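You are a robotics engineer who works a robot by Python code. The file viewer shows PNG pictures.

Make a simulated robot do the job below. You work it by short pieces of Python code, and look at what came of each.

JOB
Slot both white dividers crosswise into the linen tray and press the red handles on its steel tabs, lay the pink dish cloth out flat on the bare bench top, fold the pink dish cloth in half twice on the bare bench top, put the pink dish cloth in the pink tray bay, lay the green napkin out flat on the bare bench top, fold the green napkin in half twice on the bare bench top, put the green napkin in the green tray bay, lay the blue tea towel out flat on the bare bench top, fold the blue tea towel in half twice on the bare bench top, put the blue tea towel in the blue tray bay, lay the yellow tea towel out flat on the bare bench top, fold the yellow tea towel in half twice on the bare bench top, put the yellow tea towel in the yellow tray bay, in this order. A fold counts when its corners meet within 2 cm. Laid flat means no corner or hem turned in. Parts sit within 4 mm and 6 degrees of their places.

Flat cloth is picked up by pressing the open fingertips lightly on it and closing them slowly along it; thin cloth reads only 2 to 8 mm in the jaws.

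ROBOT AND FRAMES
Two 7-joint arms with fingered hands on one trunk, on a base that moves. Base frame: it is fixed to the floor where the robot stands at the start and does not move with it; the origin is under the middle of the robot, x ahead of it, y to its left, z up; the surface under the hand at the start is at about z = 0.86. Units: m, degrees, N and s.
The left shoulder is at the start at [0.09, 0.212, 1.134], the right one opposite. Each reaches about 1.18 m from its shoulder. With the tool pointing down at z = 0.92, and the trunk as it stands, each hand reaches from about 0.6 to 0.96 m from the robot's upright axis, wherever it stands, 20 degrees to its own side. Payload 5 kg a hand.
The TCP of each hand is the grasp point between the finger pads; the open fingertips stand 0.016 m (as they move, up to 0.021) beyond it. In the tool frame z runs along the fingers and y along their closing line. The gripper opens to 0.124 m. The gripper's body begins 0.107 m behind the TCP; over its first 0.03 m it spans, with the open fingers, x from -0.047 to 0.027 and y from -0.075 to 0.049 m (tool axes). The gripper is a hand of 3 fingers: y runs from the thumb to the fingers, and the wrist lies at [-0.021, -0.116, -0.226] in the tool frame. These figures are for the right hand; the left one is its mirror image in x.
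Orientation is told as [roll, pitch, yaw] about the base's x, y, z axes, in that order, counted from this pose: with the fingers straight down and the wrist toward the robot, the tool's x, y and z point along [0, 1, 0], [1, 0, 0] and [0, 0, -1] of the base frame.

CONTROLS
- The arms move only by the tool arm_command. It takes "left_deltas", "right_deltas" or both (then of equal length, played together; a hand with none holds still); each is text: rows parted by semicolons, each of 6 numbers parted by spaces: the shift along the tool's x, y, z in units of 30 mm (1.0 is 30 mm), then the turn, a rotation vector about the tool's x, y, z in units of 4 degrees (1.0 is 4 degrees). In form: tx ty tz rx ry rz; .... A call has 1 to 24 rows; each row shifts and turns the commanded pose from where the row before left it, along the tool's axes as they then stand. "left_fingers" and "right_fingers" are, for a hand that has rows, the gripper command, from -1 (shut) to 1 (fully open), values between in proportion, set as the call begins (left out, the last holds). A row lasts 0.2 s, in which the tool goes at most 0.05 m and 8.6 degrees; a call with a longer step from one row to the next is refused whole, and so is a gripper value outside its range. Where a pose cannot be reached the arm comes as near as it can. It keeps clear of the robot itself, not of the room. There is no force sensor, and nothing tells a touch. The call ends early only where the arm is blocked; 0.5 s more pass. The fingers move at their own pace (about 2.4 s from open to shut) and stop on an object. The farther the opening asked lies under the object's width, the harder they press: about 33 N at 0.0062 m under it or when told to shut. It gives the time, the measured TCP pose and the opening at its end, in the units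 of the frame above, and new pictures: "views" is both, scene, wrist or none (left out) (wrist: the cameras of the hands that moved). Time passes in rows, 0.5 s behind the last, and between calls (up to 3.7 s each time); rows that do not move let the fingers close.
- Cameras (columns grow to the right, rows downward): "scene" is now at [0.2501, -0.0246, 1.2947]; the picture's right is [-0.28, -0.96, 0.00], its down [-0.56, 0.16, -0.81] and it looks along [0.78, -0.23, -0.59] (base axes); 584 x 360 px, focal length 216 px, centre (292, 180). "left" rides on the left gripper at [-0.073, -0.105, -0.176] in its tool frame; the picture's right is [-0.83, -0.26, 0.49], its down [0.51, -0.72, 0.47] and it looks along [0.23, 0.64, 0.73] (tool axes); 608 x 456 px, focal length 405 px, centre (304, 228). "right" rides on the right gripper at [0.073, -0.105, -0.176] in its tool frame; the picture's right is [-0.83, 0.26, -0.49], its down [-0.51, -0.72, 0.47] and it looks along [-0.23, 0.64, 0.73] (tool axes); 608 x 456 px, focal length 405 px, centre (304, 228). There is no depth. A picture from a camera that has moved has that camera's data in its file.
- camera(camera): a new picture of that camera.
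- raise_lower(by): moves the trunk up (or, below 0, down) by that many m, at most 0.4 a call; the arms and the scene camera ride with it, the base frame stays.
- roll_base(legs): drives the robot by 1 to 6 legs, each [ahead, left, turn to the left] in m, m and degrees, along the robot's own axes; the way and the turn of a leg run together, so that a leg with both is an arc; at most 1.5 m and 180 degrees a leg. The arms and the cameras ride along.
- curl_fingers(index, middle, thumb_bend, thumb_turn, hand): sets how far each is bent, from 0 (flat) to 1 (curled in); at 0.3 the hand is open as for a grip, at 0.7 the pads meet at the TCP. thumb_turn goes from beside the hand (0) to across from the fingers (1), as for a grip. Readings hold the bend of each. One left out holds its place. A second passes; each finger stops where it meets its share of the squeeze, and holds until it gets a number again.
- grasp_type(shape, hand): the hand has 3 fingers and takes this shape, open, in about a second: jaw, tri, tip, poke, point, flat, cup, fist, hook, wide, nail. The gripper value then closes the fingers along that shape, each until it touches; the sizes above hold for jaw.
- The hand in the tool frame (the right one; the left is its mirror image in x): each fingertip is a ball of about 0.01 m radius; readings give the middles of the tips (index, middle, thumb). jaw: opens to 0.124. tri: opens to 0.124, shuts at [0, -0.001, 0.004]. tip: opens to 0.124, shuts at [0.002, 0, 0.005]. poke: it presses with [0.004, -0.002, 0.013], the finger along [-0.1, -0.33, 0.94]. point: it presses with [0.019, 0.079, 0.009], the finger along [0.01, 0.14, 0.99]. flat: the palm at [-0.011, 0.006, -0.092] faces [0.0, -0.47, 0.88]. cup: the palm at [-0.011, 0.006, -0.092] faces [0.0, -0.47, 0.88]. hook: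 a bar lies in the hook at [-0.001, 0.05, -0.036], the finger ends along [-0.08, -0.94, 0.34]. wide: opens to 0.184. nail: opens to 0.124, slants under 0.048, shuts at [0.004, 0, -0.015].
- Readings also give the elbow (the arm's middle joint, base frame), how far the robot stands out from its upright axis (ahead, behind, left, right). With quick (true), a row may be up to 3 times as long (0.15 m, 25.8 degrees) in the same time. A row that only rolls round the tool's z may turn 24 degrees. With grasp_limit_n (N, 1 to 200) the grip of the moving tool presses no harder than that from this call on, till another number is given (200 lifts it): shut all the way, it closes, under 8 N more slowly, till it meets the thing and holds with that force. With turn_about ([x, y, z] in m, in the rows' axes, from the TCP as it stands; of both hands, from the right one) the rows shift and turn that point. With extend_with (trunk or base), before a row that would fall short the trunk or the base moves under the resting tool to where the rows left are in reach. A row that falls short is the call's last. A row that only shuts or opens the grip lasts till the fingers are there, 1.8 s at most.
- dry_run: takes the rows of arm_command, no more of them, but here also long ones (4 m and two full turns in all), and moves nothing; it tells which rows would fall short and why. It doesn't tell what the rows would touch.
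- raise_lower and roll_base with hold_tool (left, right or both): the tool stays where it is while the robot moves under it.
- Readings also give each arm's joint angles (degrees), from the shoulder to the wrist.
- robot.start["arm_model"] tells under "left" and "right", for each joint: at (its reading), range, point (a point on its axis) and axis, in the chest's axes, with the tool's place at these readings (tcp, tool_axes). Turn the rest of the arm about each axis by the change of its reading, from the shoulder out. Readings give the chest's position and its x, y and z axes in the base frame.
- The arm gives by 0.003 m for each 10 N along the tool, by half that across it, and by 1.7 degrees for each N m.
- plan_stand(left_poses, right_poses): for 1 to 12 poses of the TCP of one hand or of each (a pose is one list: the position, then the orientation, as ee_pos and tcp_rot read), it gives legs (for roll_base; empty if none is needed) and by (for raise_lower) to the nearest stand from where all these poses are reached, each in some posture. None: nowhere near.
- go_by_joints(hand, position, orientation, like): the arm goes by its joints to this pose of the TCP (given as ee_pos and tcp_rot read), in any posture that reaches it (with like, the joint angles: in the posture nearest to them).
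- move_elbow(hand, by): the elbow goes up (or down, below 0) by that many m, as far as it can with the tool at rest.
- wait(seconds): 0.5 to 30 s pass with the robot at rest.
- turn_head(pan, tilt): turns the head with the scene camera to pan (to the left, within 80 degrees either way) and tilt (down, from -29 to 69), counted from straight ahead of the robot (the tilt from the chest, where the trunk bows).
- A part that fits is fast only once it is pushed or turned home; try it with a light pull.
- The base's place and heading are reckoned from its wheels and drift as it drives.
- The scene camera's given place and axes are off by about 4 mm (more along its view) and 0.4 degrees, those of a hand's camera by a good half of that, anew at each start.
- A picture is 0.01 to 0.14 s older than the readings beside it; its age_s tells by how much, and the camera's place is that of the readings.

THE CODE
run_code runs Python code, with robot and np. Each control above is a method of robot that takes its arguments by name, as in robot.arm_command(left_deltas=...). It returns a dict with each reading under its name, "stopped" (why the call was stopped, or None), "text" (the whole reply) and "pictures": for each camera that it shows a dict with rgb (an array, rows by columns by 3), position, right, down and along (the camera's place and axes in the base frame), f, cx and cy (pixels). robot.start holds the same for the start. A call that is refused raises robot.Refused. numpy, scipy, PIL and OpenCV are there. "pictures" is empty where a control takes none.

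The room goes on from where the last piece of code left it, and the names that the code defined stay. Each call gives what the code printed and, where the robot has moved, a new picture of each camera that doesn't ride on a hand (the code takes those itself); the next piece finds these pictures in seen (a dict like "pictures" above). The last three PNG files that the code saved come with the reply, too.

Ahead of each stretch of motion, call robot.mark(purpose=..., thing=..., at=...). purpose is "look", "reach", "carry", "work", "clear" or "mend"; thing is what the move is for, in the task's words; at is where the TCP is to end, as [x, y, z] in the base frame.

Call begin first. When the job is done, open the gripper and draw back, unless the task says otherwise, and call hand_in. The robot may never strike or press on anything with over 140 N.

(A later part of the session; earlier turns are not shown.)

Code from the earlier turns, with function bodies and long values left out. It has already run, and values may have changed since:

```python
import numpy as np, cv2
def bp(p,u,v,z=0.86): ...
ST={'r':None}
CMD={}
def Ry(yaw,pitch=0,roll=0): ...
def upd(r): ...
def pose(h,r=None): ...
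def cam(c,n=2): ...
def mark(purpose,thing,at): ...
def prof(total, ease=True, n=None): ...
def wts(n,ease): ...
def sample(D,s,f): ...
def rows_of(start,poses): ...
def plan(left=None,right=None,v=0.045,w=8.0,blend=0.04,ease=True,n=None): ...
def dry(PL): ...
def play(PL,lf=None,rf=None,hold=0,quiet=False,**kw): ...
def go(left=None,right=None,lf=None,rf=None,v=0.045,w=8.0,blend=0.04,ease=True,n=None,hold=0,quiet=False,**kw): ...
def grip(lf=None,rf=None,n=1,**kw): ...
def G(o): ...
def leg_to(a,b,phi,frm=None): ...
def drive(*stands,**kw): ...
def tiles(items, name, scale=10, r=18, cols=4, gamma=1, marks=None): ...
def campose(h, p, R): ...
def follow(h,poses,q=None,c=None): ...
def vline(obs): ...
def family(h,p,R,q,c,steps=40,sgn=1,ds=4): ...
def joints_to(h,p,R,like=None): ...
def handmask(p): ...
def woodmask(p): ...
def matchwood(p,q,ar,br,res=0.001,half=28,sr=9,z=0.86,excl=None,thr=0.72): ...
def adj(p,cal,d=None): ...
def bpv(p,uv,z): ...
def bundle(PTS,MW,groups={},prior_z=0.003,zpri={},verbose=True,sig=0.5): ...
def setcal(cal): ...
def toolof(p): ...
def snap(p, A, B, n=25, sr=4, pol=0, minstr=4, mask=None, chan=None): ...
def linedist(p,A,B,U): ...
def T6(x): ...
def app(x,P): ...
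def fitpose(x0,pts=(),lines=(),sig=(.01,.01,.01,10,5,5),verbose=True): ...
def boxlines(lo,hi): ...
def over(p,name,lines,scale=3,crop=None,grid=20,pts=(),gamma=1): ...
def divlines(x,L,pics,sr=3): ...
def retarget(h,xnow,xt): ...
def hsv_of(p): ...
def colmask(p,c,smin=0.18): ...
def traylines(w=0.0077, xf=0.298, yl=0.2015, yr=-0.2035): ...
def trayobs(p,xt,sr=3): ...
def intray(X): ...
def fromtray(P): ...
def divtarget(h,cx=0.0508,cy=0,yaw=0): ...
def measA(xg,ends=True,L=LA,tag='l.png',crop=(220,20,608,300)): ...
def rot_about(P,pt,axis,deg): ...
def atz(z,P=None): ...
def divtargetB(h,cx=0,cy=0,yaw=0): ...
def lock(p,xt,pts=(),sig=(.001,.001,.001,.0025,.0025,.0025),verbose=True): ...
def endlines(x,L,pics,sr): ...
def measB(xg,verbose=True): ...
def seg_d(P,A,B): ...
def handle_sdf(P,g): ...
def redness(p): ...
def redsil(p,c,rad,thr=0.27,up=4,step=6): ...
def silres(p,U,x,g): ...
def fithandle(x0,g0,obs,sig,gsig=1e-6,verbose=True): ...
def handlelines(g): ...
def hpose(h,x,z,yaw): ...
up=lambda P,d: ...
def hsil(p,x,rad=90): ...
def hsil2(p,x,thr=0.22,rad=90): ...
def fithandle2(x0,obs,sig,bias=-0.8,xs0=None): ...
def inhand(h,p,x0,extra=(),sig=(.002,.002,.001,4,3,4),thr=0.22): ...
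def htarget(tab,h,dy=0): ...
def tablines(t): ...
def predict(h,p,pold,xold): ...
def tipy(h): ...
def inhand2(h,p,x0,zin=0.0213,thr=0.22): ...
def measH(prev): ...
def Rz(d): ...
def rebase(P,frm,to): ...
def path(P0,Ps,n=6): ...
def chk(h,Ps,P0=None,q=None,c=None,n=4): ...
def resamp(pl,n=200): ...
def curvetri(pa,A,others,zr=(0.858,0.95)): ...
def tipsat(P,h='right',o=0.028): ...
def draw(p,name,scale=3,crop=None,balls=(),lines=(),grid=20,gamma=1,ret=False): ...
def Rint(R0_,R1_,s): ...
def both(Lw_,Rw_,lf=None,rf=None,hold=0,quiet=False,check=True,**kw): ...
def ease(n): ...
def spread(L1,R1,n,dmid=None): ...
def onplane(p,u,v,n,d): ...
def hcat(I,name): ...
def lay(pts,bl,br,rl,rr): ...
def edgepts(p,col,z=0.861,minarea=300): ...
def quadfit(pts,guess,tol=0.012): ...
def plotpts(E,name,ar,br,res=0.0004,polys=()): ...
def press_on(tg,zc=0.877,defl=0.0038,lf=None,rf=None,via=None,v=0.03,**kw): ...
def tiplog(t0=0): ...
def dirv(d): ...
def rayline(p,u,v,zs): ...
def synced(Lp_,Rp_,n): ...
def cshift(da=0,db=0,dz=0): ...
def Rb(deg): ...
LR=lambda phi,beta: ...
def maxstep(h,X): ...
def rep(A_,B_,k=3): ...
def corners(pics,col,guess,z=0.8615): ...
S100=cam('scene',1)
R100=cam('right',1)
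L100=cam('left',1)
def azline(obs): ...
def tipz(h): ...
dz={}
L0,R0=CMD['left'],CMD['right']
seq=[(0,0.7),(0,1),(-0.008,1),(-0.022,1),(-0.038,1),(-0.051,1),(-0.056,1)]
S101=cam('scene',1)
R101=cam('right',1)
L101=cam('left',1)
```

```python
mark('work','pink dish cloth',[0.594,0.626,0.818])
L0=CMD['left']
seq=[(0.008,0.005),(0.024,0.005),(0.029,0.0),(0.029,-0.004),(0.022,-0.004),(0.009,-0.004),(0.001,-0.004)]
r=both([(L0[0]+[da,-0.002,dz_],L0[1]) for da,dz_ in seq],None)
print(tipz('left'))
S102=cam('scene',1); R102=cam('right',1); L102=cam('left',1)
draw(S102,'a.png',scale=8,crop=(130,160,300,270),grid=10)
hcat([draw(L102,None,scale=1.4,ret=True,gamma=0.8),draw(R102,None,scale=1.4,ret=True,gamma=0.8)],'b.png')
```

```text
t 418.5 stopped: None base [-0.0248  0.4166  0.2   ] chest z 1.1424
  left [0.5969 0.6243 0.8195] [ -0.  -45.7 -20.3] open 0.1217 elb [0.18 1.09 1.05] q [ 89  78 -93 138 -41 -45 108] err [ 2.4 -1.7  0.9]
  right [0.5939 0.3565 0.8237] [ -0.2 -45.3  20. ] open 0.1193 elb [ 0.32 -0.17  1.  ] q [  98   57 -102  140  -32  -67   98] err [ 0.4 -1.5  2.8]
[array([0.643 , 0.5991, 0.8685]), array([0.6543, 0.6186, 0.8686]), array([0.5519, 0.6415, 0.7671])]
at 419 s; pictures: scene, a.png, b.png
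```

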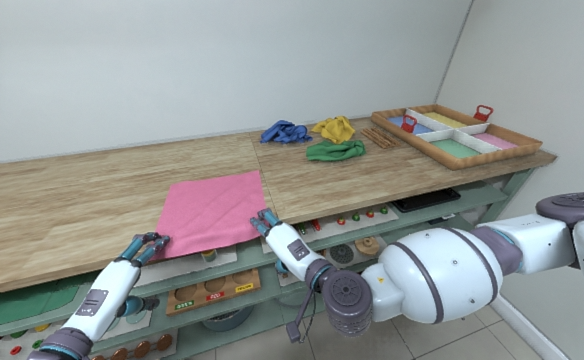

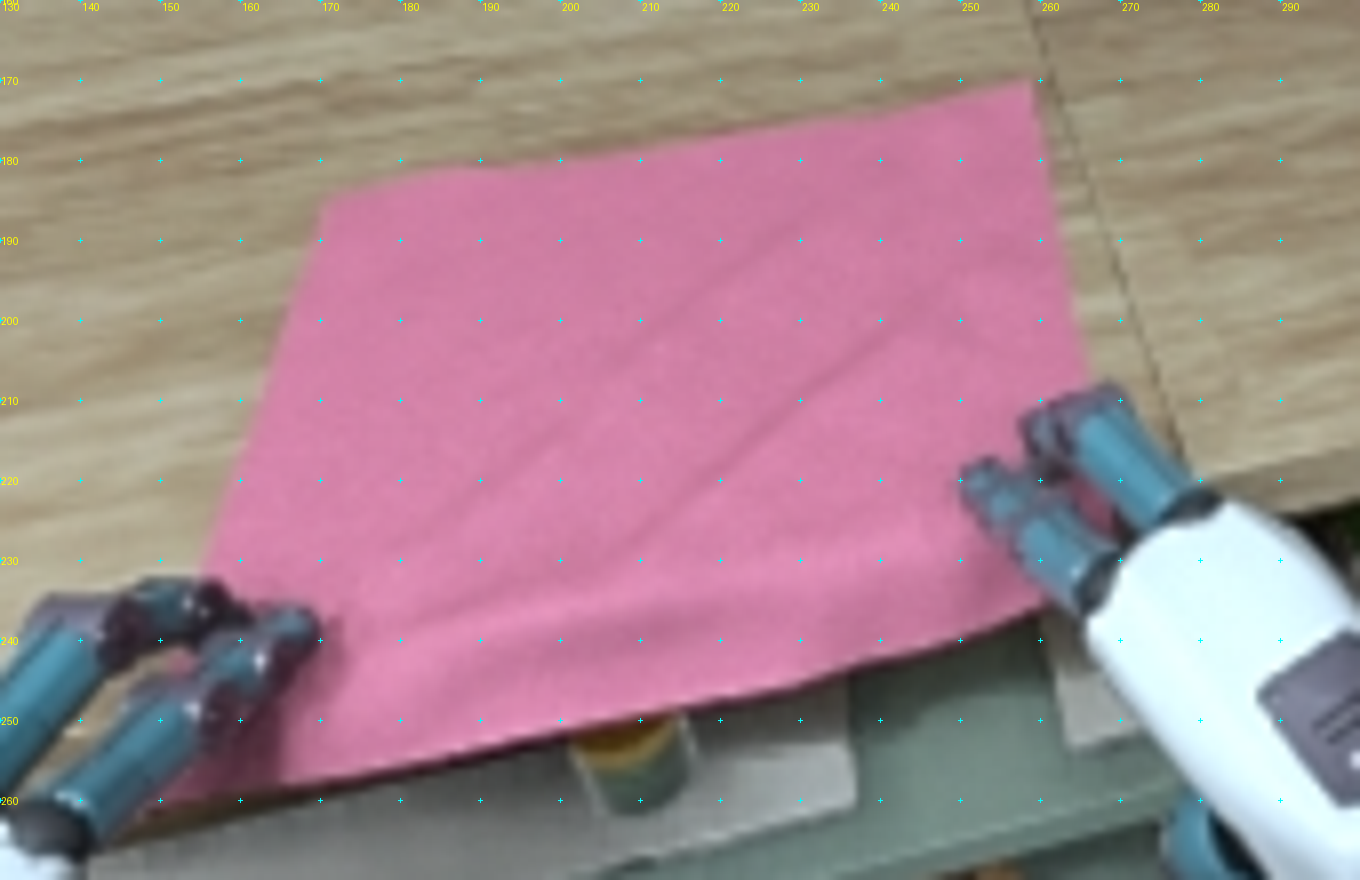

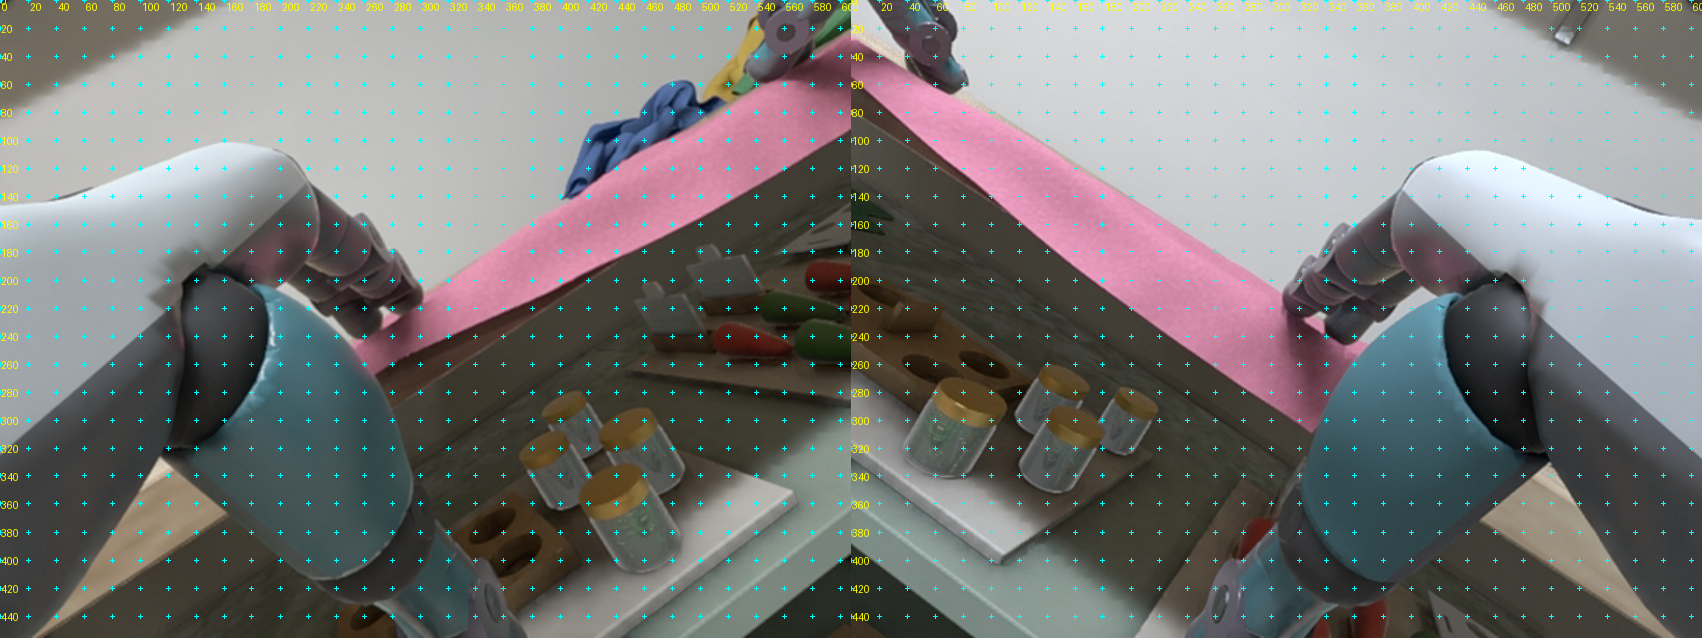

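```python
Sc=[(140,262),(148,260.5),(170,257.5),(200,251),(230,245.5),(250,239.5),(260,235.5),(275,230)]
curvetri(L102,[(270,266),(300,250),(340,233),(400,203),(460,172),(520,139),(600,94)],[(S102,Sc)],zr=(0.81,0.87))
curvetri(R102,[(332,307),(280,270),(200,214),(140,172)],[(S102,Sc)],zr=(0.81,0.87))
print(np.round(bp(S102,170.5,185,0.8615),3),np.round(bp(S102,258.5,170,0.8615),3),np.round(bp(S102,155,231,0.8615),3),np.round(bp(S102,265.5,207,0.8615),3))
```

```text
(270, 266) [0.607 0.625 0.85 ] 0.9
(300, 250) [0.608 0.607 0.848] 1.3
(340, 233) [0.607 0.584 0.844] 0.6
(400, 203) [0.61  0.544 0.84 ] 0.4
(460, 172) [0.611 0.503 0.836] 0.9
(520, 139) [0.61  0.461 0.833] 1.1
(600, 94) [0.622 0.387 0.827] 0.7
(332, 307) [0.633 0.346 0.824] 1.0
(280, 270) [0.622 0.385 0.827] 0.9
(200, 214) [0.615 0.443 0.83 ] 1.2
(140, 172) [0.614 0.489 0.832] 0.6
[0.893 0.625 0.862] [0.896 0.33  0.862] [0.69  0.634 0.861] [0.695 0.342 0.862]
at 419 s; pictures: none, as the robot has not moved
```

```python
mark('work','pink dish cloth',[0.606,0.358,0.821])
R0=CMD['right']
r=both(None,[(R0[0]+[da,0,0],R0[1]) for da in (0.005,0.012)])
S103=cam('scene',1); R103=cam('right',1); L103=cam('left',1)
draw(S103,'a.png',scale=8,crop=(130,160,300,270),grid=10)
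hcat([draw(L103,None,scale=1.4,ret=True,gamma=0.8),draw(R103,None,scale=1.4,ret=True,gamma=0.8)],'b.png')
```

```text
t 420.3 stopped: None base [-0.0249  0.4166  0.2   ] chest z 1.1426
  left [0.5962 0.6238 0.8229] [ -0.1 -46.2 -20.2] open 0.1217 elb [0.18 1.09 1.05] q [ 89  78 -93 138 -42 -45 109] err [ 1.7 -2.2  4.3]
  right [0.6057 0.3567 0.8221] [ -0.2 -45.7  20.1] open 0.1193 elb [ 0.32 -0.17  1.  ] q [  98   57 -102  138  -31  -65   98] err [ 0.2 -1.3  1.2]
at 420 s; pictures: scene, a.png, b.png
```

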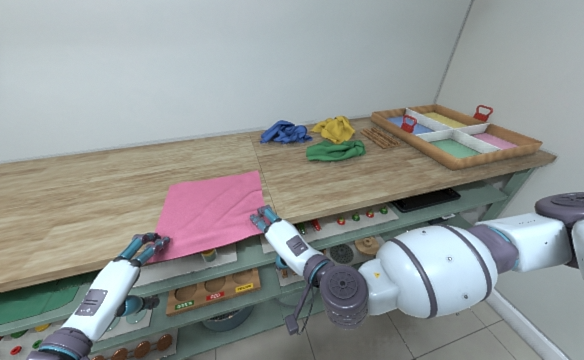

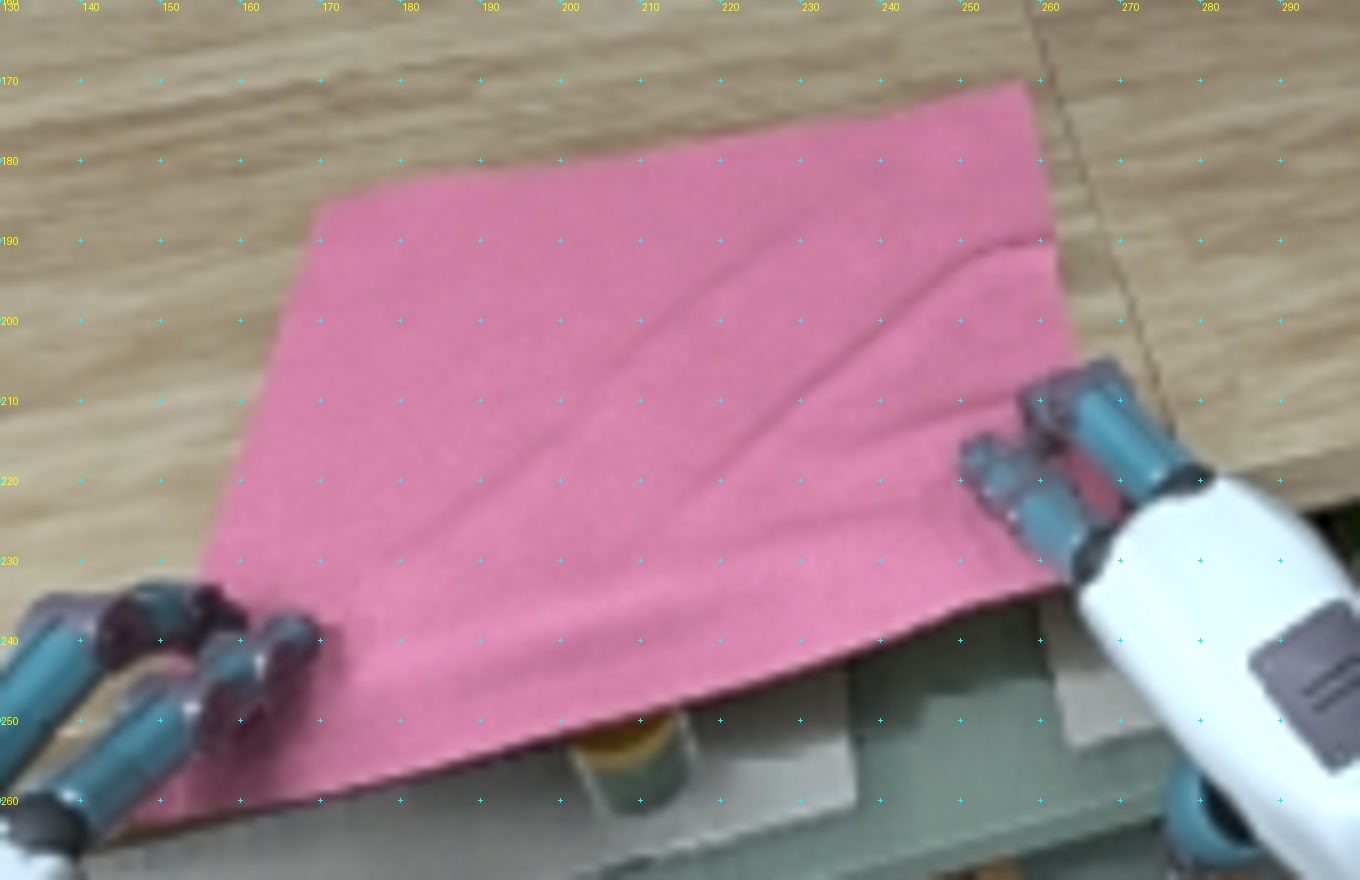

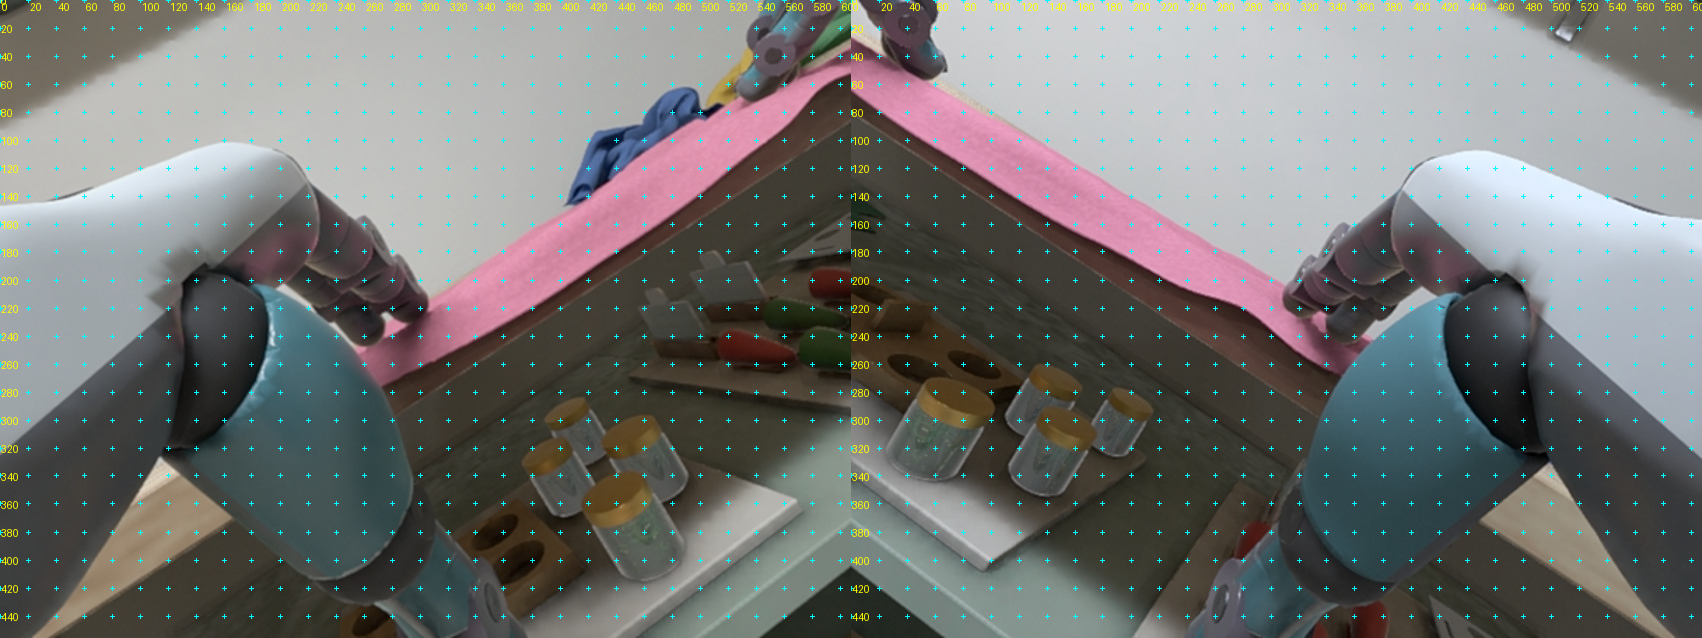

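```python
mark('reach','pink dish cloth',[0.6175,0.368,0.865])
def edge_in(h,b,yaw,n=6,a=0.6175,z=0.865,pit=-76):
    P0=CMD[h]; P1=(np.array([a,b,z]),Ry(yaw,pit)); out=[]
    for s in ease(n):
        sa=min(1,s*1.35); sz=min(1,s*1.1)
        out.append((np.array([P0[0][0]*(1-sa)+a*sa,P0[0][1]*(1-s)+b*s,P0[0][2]*(1-sz)+z*sz]),Rint(P0[1],P1[1],s)))
    return out
A_=edge_in('left',0.614,-16); B_=edge_in('right',0.368,16); rep(A_,B_)
for i,P in enumerate(B_):
    o=max(0.05,0.122-0.052*0.2*(i+1)); T=tipsat(P,'right',o); print(round(o,3),np.round(T[1][[0,2]],3),np.round(T[2][[0,2]],3))
```

```text
left step (np.float64(0.012), np.float64(6.4)) [[88, 77, -93, 137, -46, -48, 112], [82, 72, -92, 132, -70, -60, 124], [80, 69, -92, 129, -79, -68, 127]] e 0.0
right step (np.float64(0.011), np.float64(6.4)) [[97, 56, -102, 137, -36, -66, 100], [91, 53, -101, 133, -60, -73, 107], [88, 51, -101, 129, -71, -77, 111]] e 0.0
0.112 [0.657 0.873] [0.568 0.775]
0.101 [0.653 0.882] [0.579 0.784]
0.091 [0.649 0.891] [0.59  0.795]
0.08 [0.645 0.899] [0.6   0.807]
0.07 [0.64  0.905] [0.607 0.819]
0.06 [0.636 0.902] [0.611 0.825]
at 420 s; pictures: none, as the robot has not moved
```

```python
for X in (A_,B_):
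    X[0]=(X[0][0]+[0,0,0.005],X[0][1]); X[1]=(X[1][0]+[0,0,0.003],X[1][1])
r=both(A_,B_,lf=G(0.045),rf=G(0.045))
for h in ('left','right'): print(h,tipz(h))
S104=cam('scene',1); R104=cam('right',1); L104=cam('left',1)
draw(S104,'a.png',scale=8,crop=(130,160,300,270),grid=10)
hcat([draw(L104,None,scale=1.4,ret=True,gamma=0.7),draw(R104,None,scale=1.4,ret=True,gamma=0.7)],'b.png')
```

```text
t 422.1 stopped: None base [-0.0248  0.4166  0.2   ] chest z 1.1445
  left [0.6195 0.6126 0.8635] [ -1.  -76.  -15.1] open 0.07 elb [0.22 1.06 0.99] q [ 80  69 -92 129 -79 -68 128] err [ 2.  -1.4 -1.5]
  right [0.6185 0.3669 0.8651] [ -0.2 -76.1  16.2] open 0.0468 elb [ 0.33 -0.14  0.94] q [  89   51 -102  129  -71  -78  111] err [ 1.  -1.1  0.1]
left [array([0.6379, 0.5987, 0.9271]), array([0.6361, 0.6243, 0.8933]), array([0.6143, 0.613 , 0.827 ])]
right [array([0.6286, 0.3784, 0.8955]), array([0.6338, 0.3567, 0.8966]), array([0.6147, 0.3653, 0.8314])]
at 423 s; pictures: scene, a.png, b.png
```

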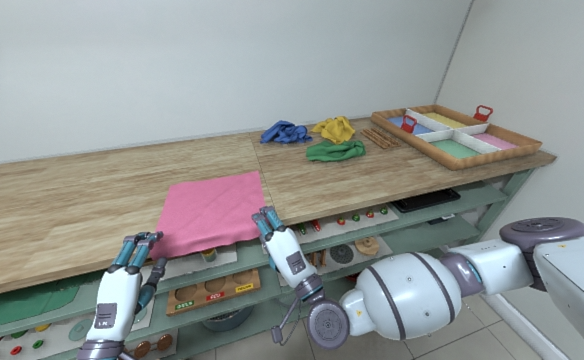

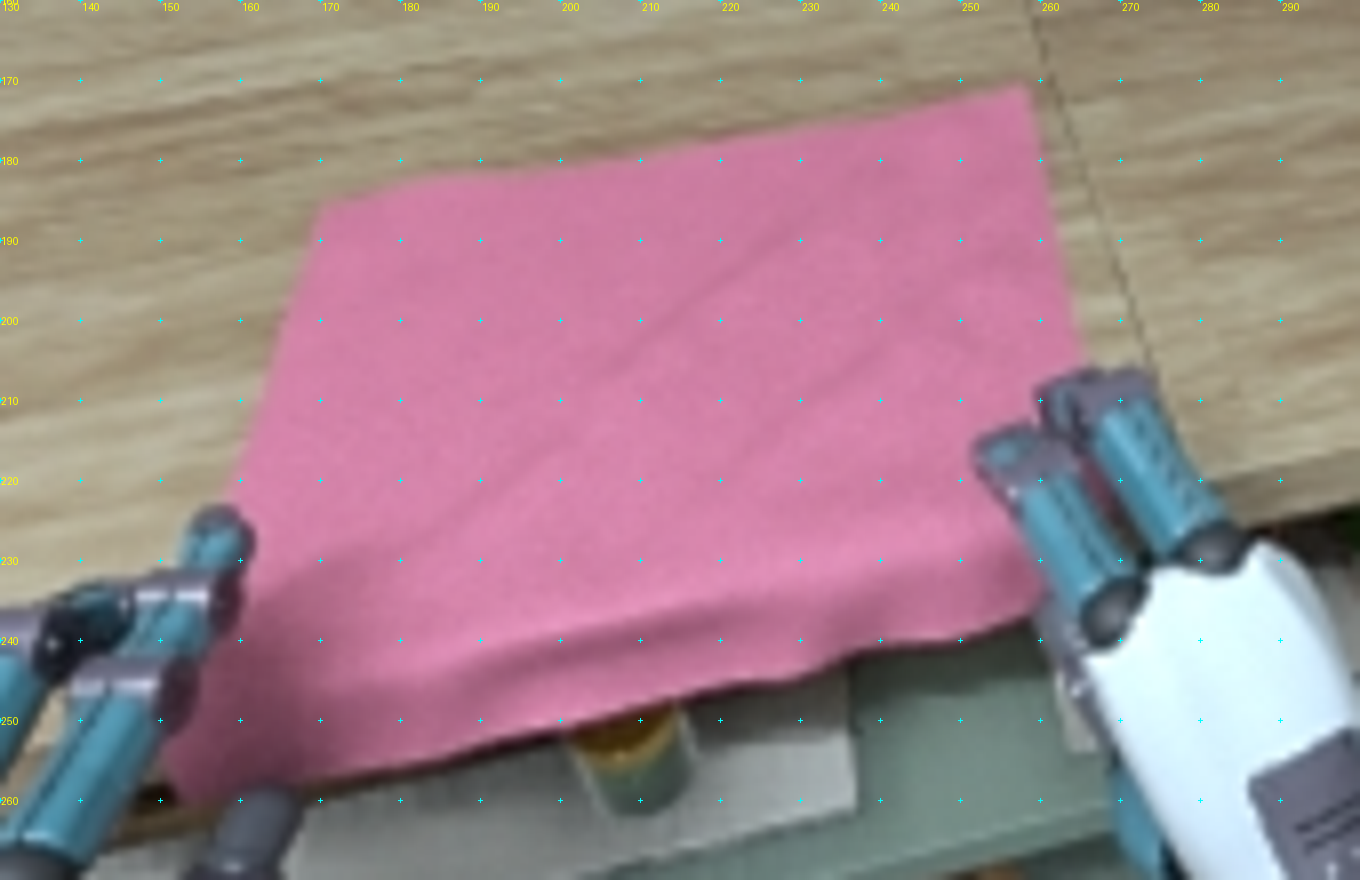

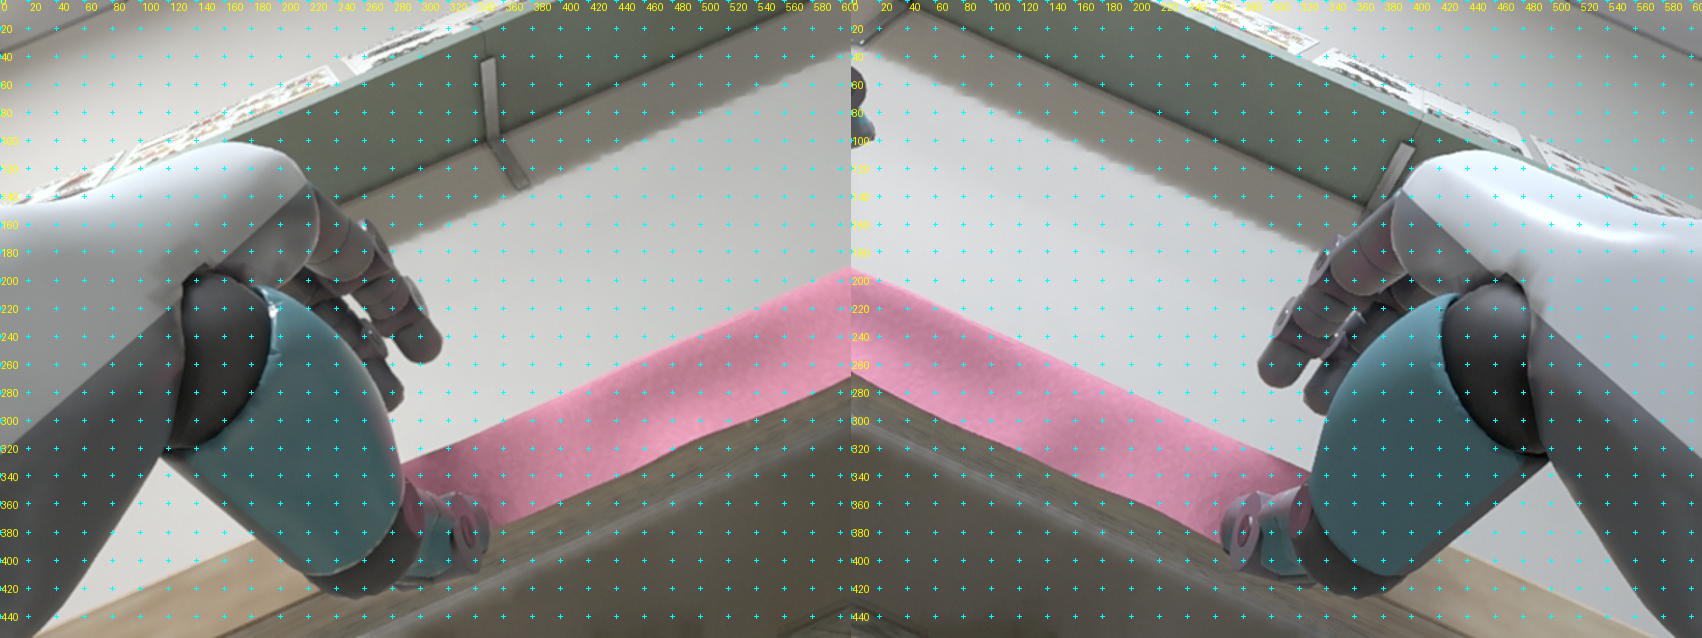

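```python
Sc=[(153,261),(168,257.5),(185,254.5),(200,251),(220,245.5),(230,244.5),(236,241.5),(250,239.5),(259,236.5),(270,233)]
curvetri(L104,[(352,375),(400,355),(450,335),(500,310),(550,290),(600,271)],[(S104,Sc)],zr=(0.815,0.87))
curvetri(R104,[(262,386),(220,362),(160,335),(100,310),(40,285)],[(S104,Sc)],zr=(0.815,0.87))
hcat([draw(L104,None,scale=5,crop=(270,290,430,430),gamma=0.6,ret=True),draw(R104,None,scale=5,crop=(180,290,340,430),gamma=0.6,ret=True)],'a.png')
print(ST['r']['left_bend'],ST['r']['right_bend'])
```

```text
(352, 375) [0.623 0.602 0.827] 1.4
(400, 355) [0.625 0.577 0.826] 1.6
(450, 335) [0.625 0.551 0.825] 1.9
(500, 310) [0.624 0.523 0.826] 1.7
(550, 290) [0.625 0.496 0.825] 0.3
(600, 271) [0.624 0.471 0.824] 1.3
(262, 386) [0.63  0.373 0.823] 1.8
(220, 362) [0.623 0.397 0.824] 0.2
(160, 335) [0.625 0.43  0.824] 1.3
(100, 310) [0.625 0.463 0.823] 0.4
(40, 285) [0.624 0.495 0.822] 2.5
[0.32, 0.55, 0.5, 1.0] [0.55, 0.55, 0.54, 1.0]
at 423 s; pictures: a.png
```

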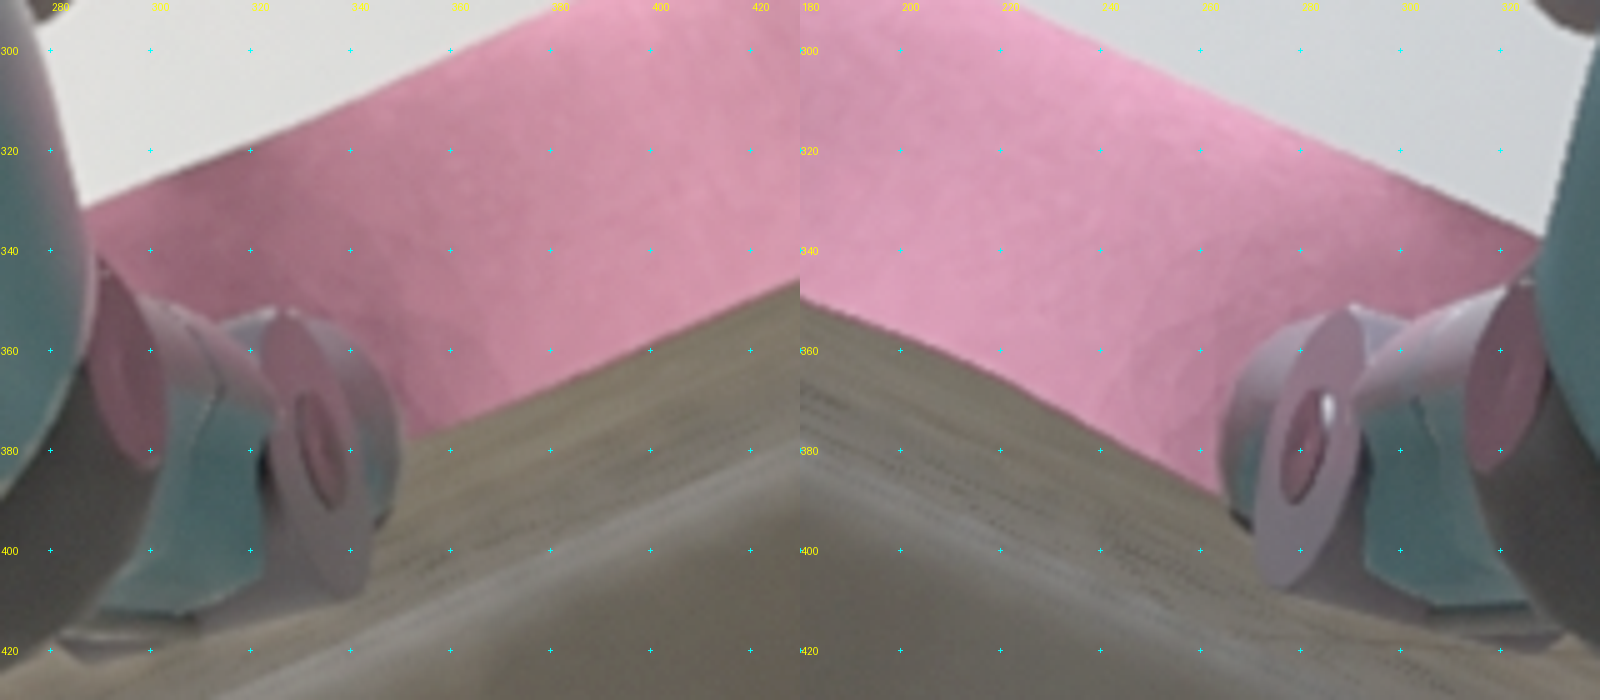

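```python
mark('mend','pink dish cloth',[0.626,0.368,0.845])
L0,R0=CMD['left'],CMD['right']
seq=[(-0.002,-0.008),(-0.001,-0.018),(0.003,-0.022),(0.0075,-0.022)]
r=both([(L0[0]+[da-0.001,0,dz_],L0[1]) for da,dz_ in seq],[(R0[0]+[da,0,dz_],R0[1]) for da,dz_ in seq],lf=G(0.06),rf=G(0.06),hold=1)
for h in ('left','right'): print(h,tipz(h),ST['r'][h+'_bend'])
S105=cam('scene',1); R105=cam('right',1); L105=cam('left',1)
draw(S105,'a.png',scale=8,crop=(130,200,300,280),grid=10)
hcat([draw(L105,None,scale=1.4,ret=True,gamma=0.7),draw(R105,None,scale=1.4,ret=True,gamma=0.7)],'b.png')
```

```text
t 425.1 stopped: None base [-0.0248  0.4166  0.2   ] chest z 1.1448
  left [0.626  0.6128 0.8413] [ -0.9 -75.9 -15.1] open 0.0576 elb [0.22 1.06 0.98] q [ 79  67 -92 126 -81 -68 129] err [ 2.  -1.2 -1.7]
  right [0.6259 0.3645 0.8427] [ -0.2 -76.   16.2] open 0.0569 elb [ 0.33 -0.14  0.93] q [  88   50 -102  126  -72  -78  114] err [ 0.9 -3.5 -0.3]
left [array([0.6373, 0.6014, 0.8781]), array([0.6435, 0.6246, 0.8786]), array([0.6209, 0.6145, 0.8007])] [0.51, 0.51, 0.52, 1.0]
right [array([0.637 , 0.3767, 0.8792]), array([0.644 , 0.354 , 0.8797]), array([0.6194, 0.3624, 0.8018])] [0.51, 0.51, 0.52, 1.0]
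at 425 s; pictures: scene, a.png, b.png
```

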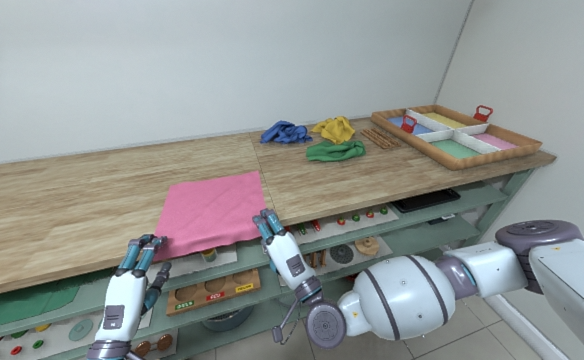

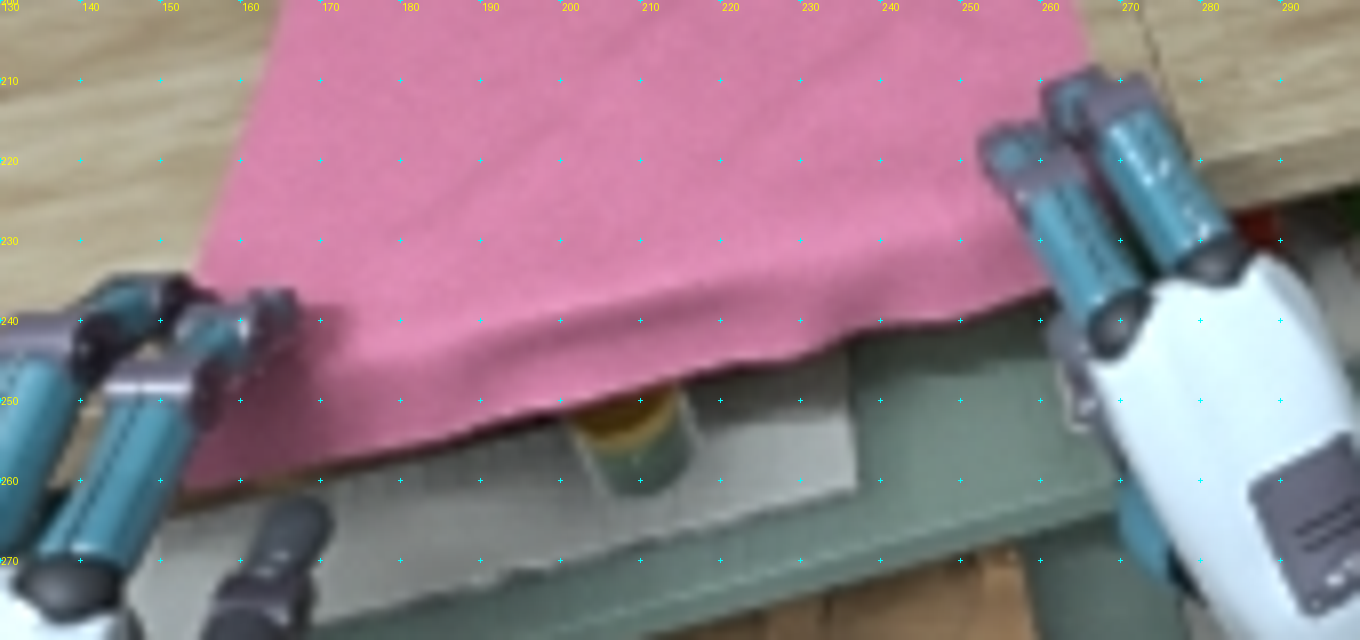

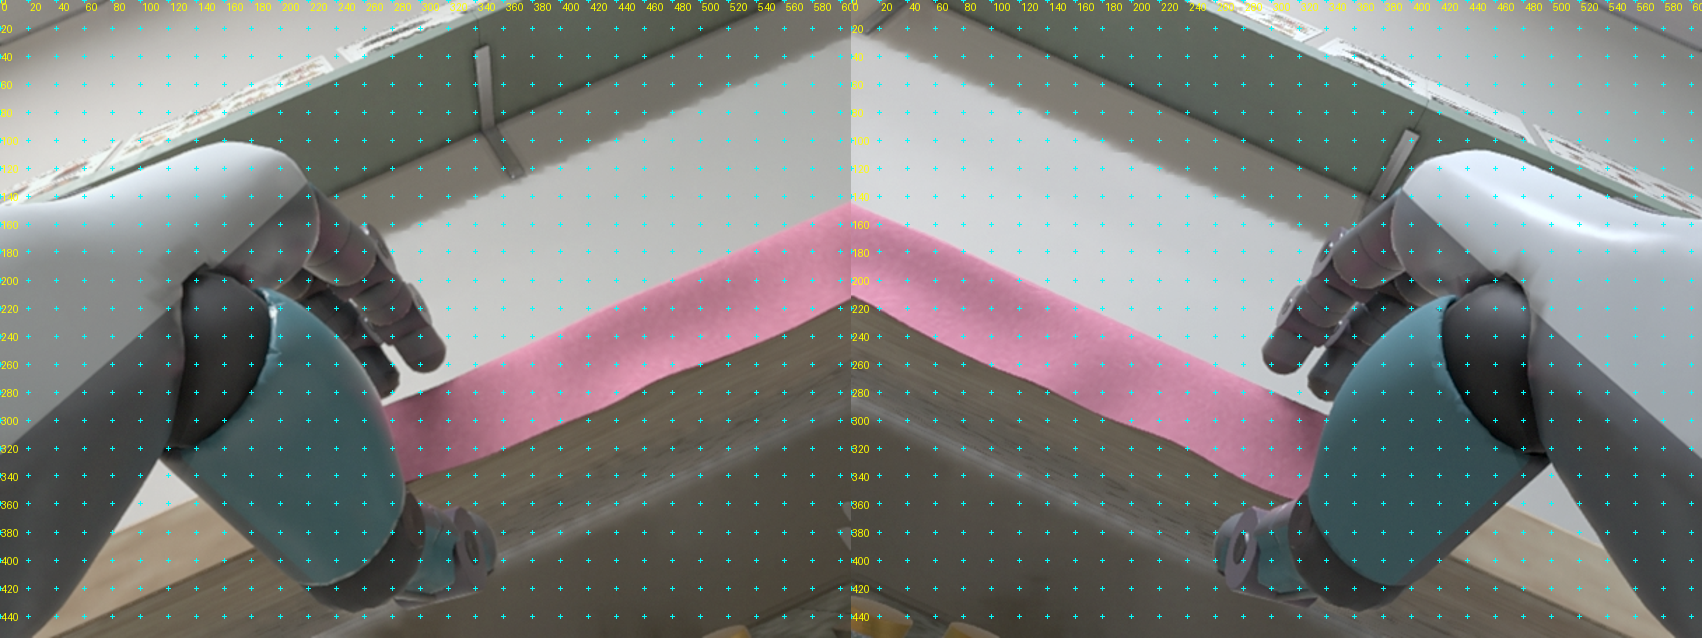

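```python
Sc=[(151,262),(168,258.5),(185,255),(200,251.3),(220,245.7),(230,244.5),(236,241.5),(250,239.7),(261,236),(272,232.5)]
curvetri(L105,[(295,343),(320,337),(350,328),(400,304),(450,282),(500,260),(550,239),(600,214)],[(S105,Sc)],zr=(0.815,0.87))
curvetri(R105,[(315,356),(290,346),(260,329),(220,310),(160,286),(100,260),(40,233)],[(S105,Sc)],zr=(0.815,0.87))
hcat([draw(L105,None,scale=5,crop=(270,260,430,430),gamma=0.5,ret=True),draw(R105,None,scale=5,crop=(180,260,340,430),gamma=0.5,ret=True)],'a.png')
```

```text
(295, 343) [0.622 0.623 0.829] 0.8
(320, 337) [0.623 0.61  0.827] 1.0
(350, 328) [0.623 0.595 0.825] 0.2
(400, 304) [0.622 0.568 0.825] 0.3
(450, 282) [0.623 0.54  0.825] 0.9
(500, 260) [0.624 0.513 0.825] 0.4
(550, 239) [0.624 0.486 0.825] 1.0
(600, 214) [0.621 0.459 0.825] 1.3
(315, 356) [0.628 0.355 0.824] 0.6
(290, 346) [0.628 0.368 0.824] 1.1
(260, 329) [0.625 0.386 0.825] 0.9
(220, 310) [0.623 0.408 0.825] 0.9
(160, 286) [0.628 0.441 0.824] 0.9
(100, 260) [0.625 0.474 0.823] 0.6
(40, 233) [0.625 0.507 0.823] 0.3
at 425 s; pictures: a.png
```

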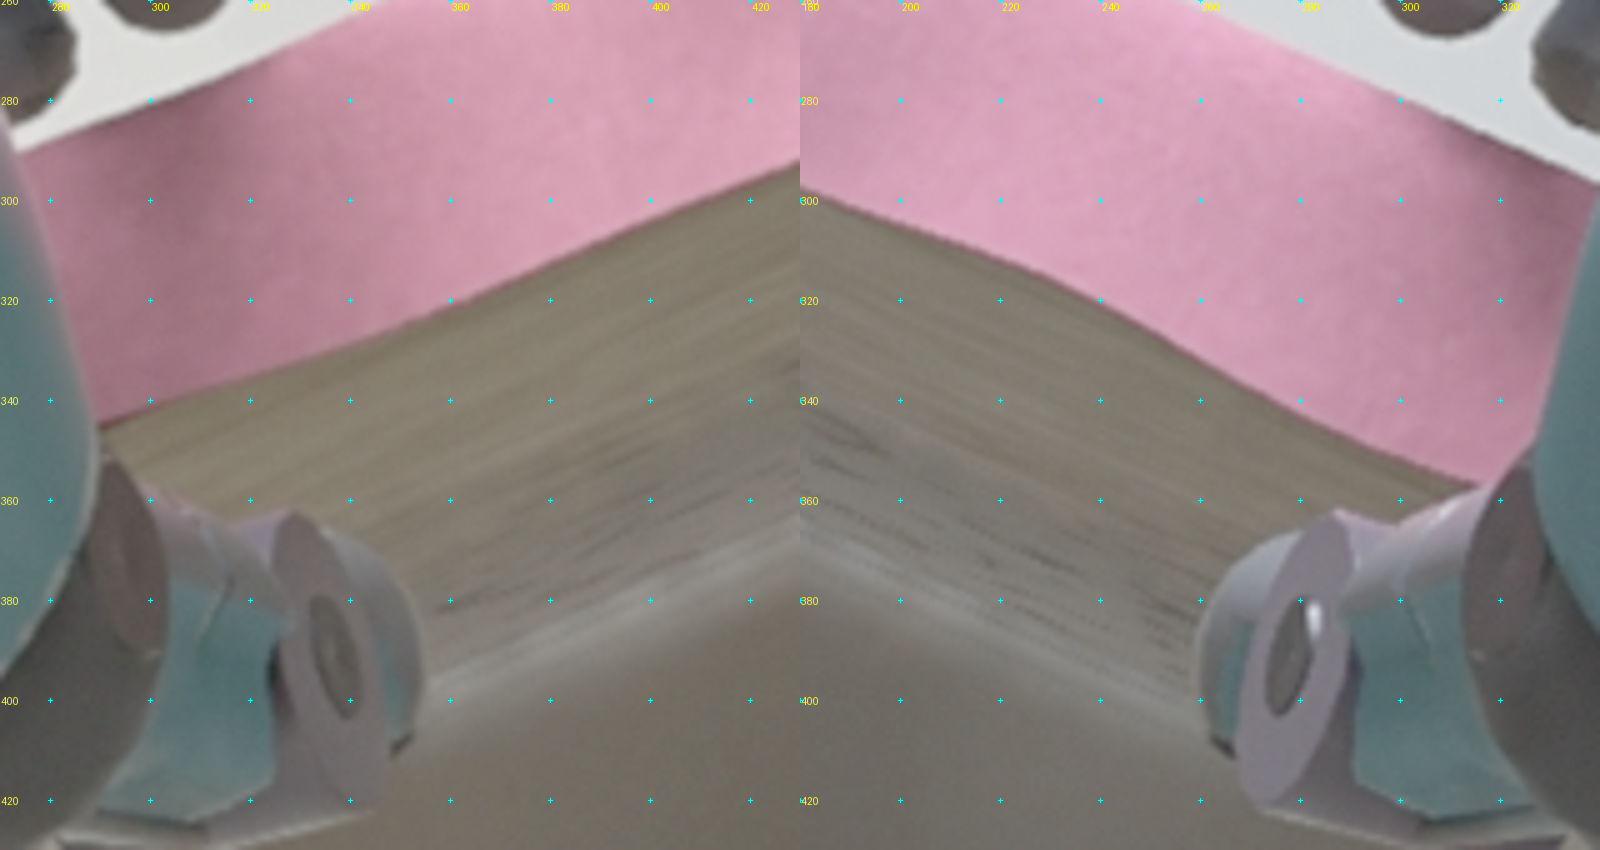

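```python
def tipmid(h): 
    T=np.array(ST['r'][h+'_fingertips']); return (T[0]+T[1])/2
def bytip(h,xyz,R,t=None):
    t=tipmid(h) if t is None else t; return (np.array(xyz)-R@t,R)
mark('mend','pink dish cloth',[0.632,0.368,0.845])
ZP={'left':0.8665,'right':0.8680}
rows={}
for h,yw in (('left',-16),('right',16)):
    c=CMD[h][0]+CMD[h][1]@tipmid(h); print(h,np.round(c,4))
    a0=c[0]+0.003
    seq=[(0,c[2]-0.004,-76),(0,ZP[h],-76),(0.005,ZP[h],-72),(0.010,ZP[h],-66),(0.014,ZP[h],-59),(0.017,ZP[h],-52),(0.019,ZP[h],-46)]
    rows[h]=[bytip(h,[a0+da,c[1],z],Ry(yw,p)) for da,z,p in seq]
    print([np.round((P[0]+P[1]@np.array(ST['r'][h+'_fingertips'][2]))[[0,2]],3).tolist() for P in rows[h]])
r=both(rows['left'],rows['right'])
for h in ('left','right'): print(h,tipz(h),ST['r'][h+'_bend'])
S106=cam('scene',1); R106=cam('right',1); L106=cam('left',1)
draw(S106,'a.png',scale=8,crop=(130,160,300,280),grid=10)
hcat([draw(L106,None,scale=1.4,ret=True,gamma=0.7),draw(R106,None,scale=1.4,ret=True,gamma=0.7)],'b.png')
```

```text
left [0.6383 0.6141 0.8801]
[[0.622, 0.798], [0.622, 0.789], [0.622, 0.79], [0.619, 0.793], [0.615, 0.798], [0.61, 0.803], [0.606, 0.809]]
right [0.6396 0.3688 0.8797]
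[[0.622, 0.798], [0.622, 0.79], [0.621, 0.792], [0.619, 0.795], [0.615, 0.8], [0.61, 0.806], [0.606, 0.811]]
t 427.0 stopped: None base [-0.0249  0.4166  0.2   ] chest z 1.1434
  left [0.631  0.616  0.8433] [  0.2 -46.8 -16.6] open 0.0611 elb [0.21 1.08 1.04] q [ 92  74 -92 136 -34 -50 104] err [ 1.  -2.6  2. ]
  right [0.632  0.3624 0.8446] [  0.1 -46.1  15.9] open 0.0605 elb [ 0.35 -0.16  1.  ] q [ 99  54 -99 137 -27 -70  96] err [ 0.9 -1.   1.3]
left [array([0.6579, 0.6002, 0.8696]), array([0.6648, 0.622 , 0.8698]), array([0.607 , 0.6238, 0.8109])] [0.51, 0.51, 0.51, 1.0]
right [array([0.6591, 0.3791, 0.8702]), array([0.6664, 0.3549, 0.87  ]), array([0.6068, 0.3551, 0.8126])] [0.5, 0.5, 0.51, 1.0]
at 427 s; pictures: scene, a.png, b.png
```

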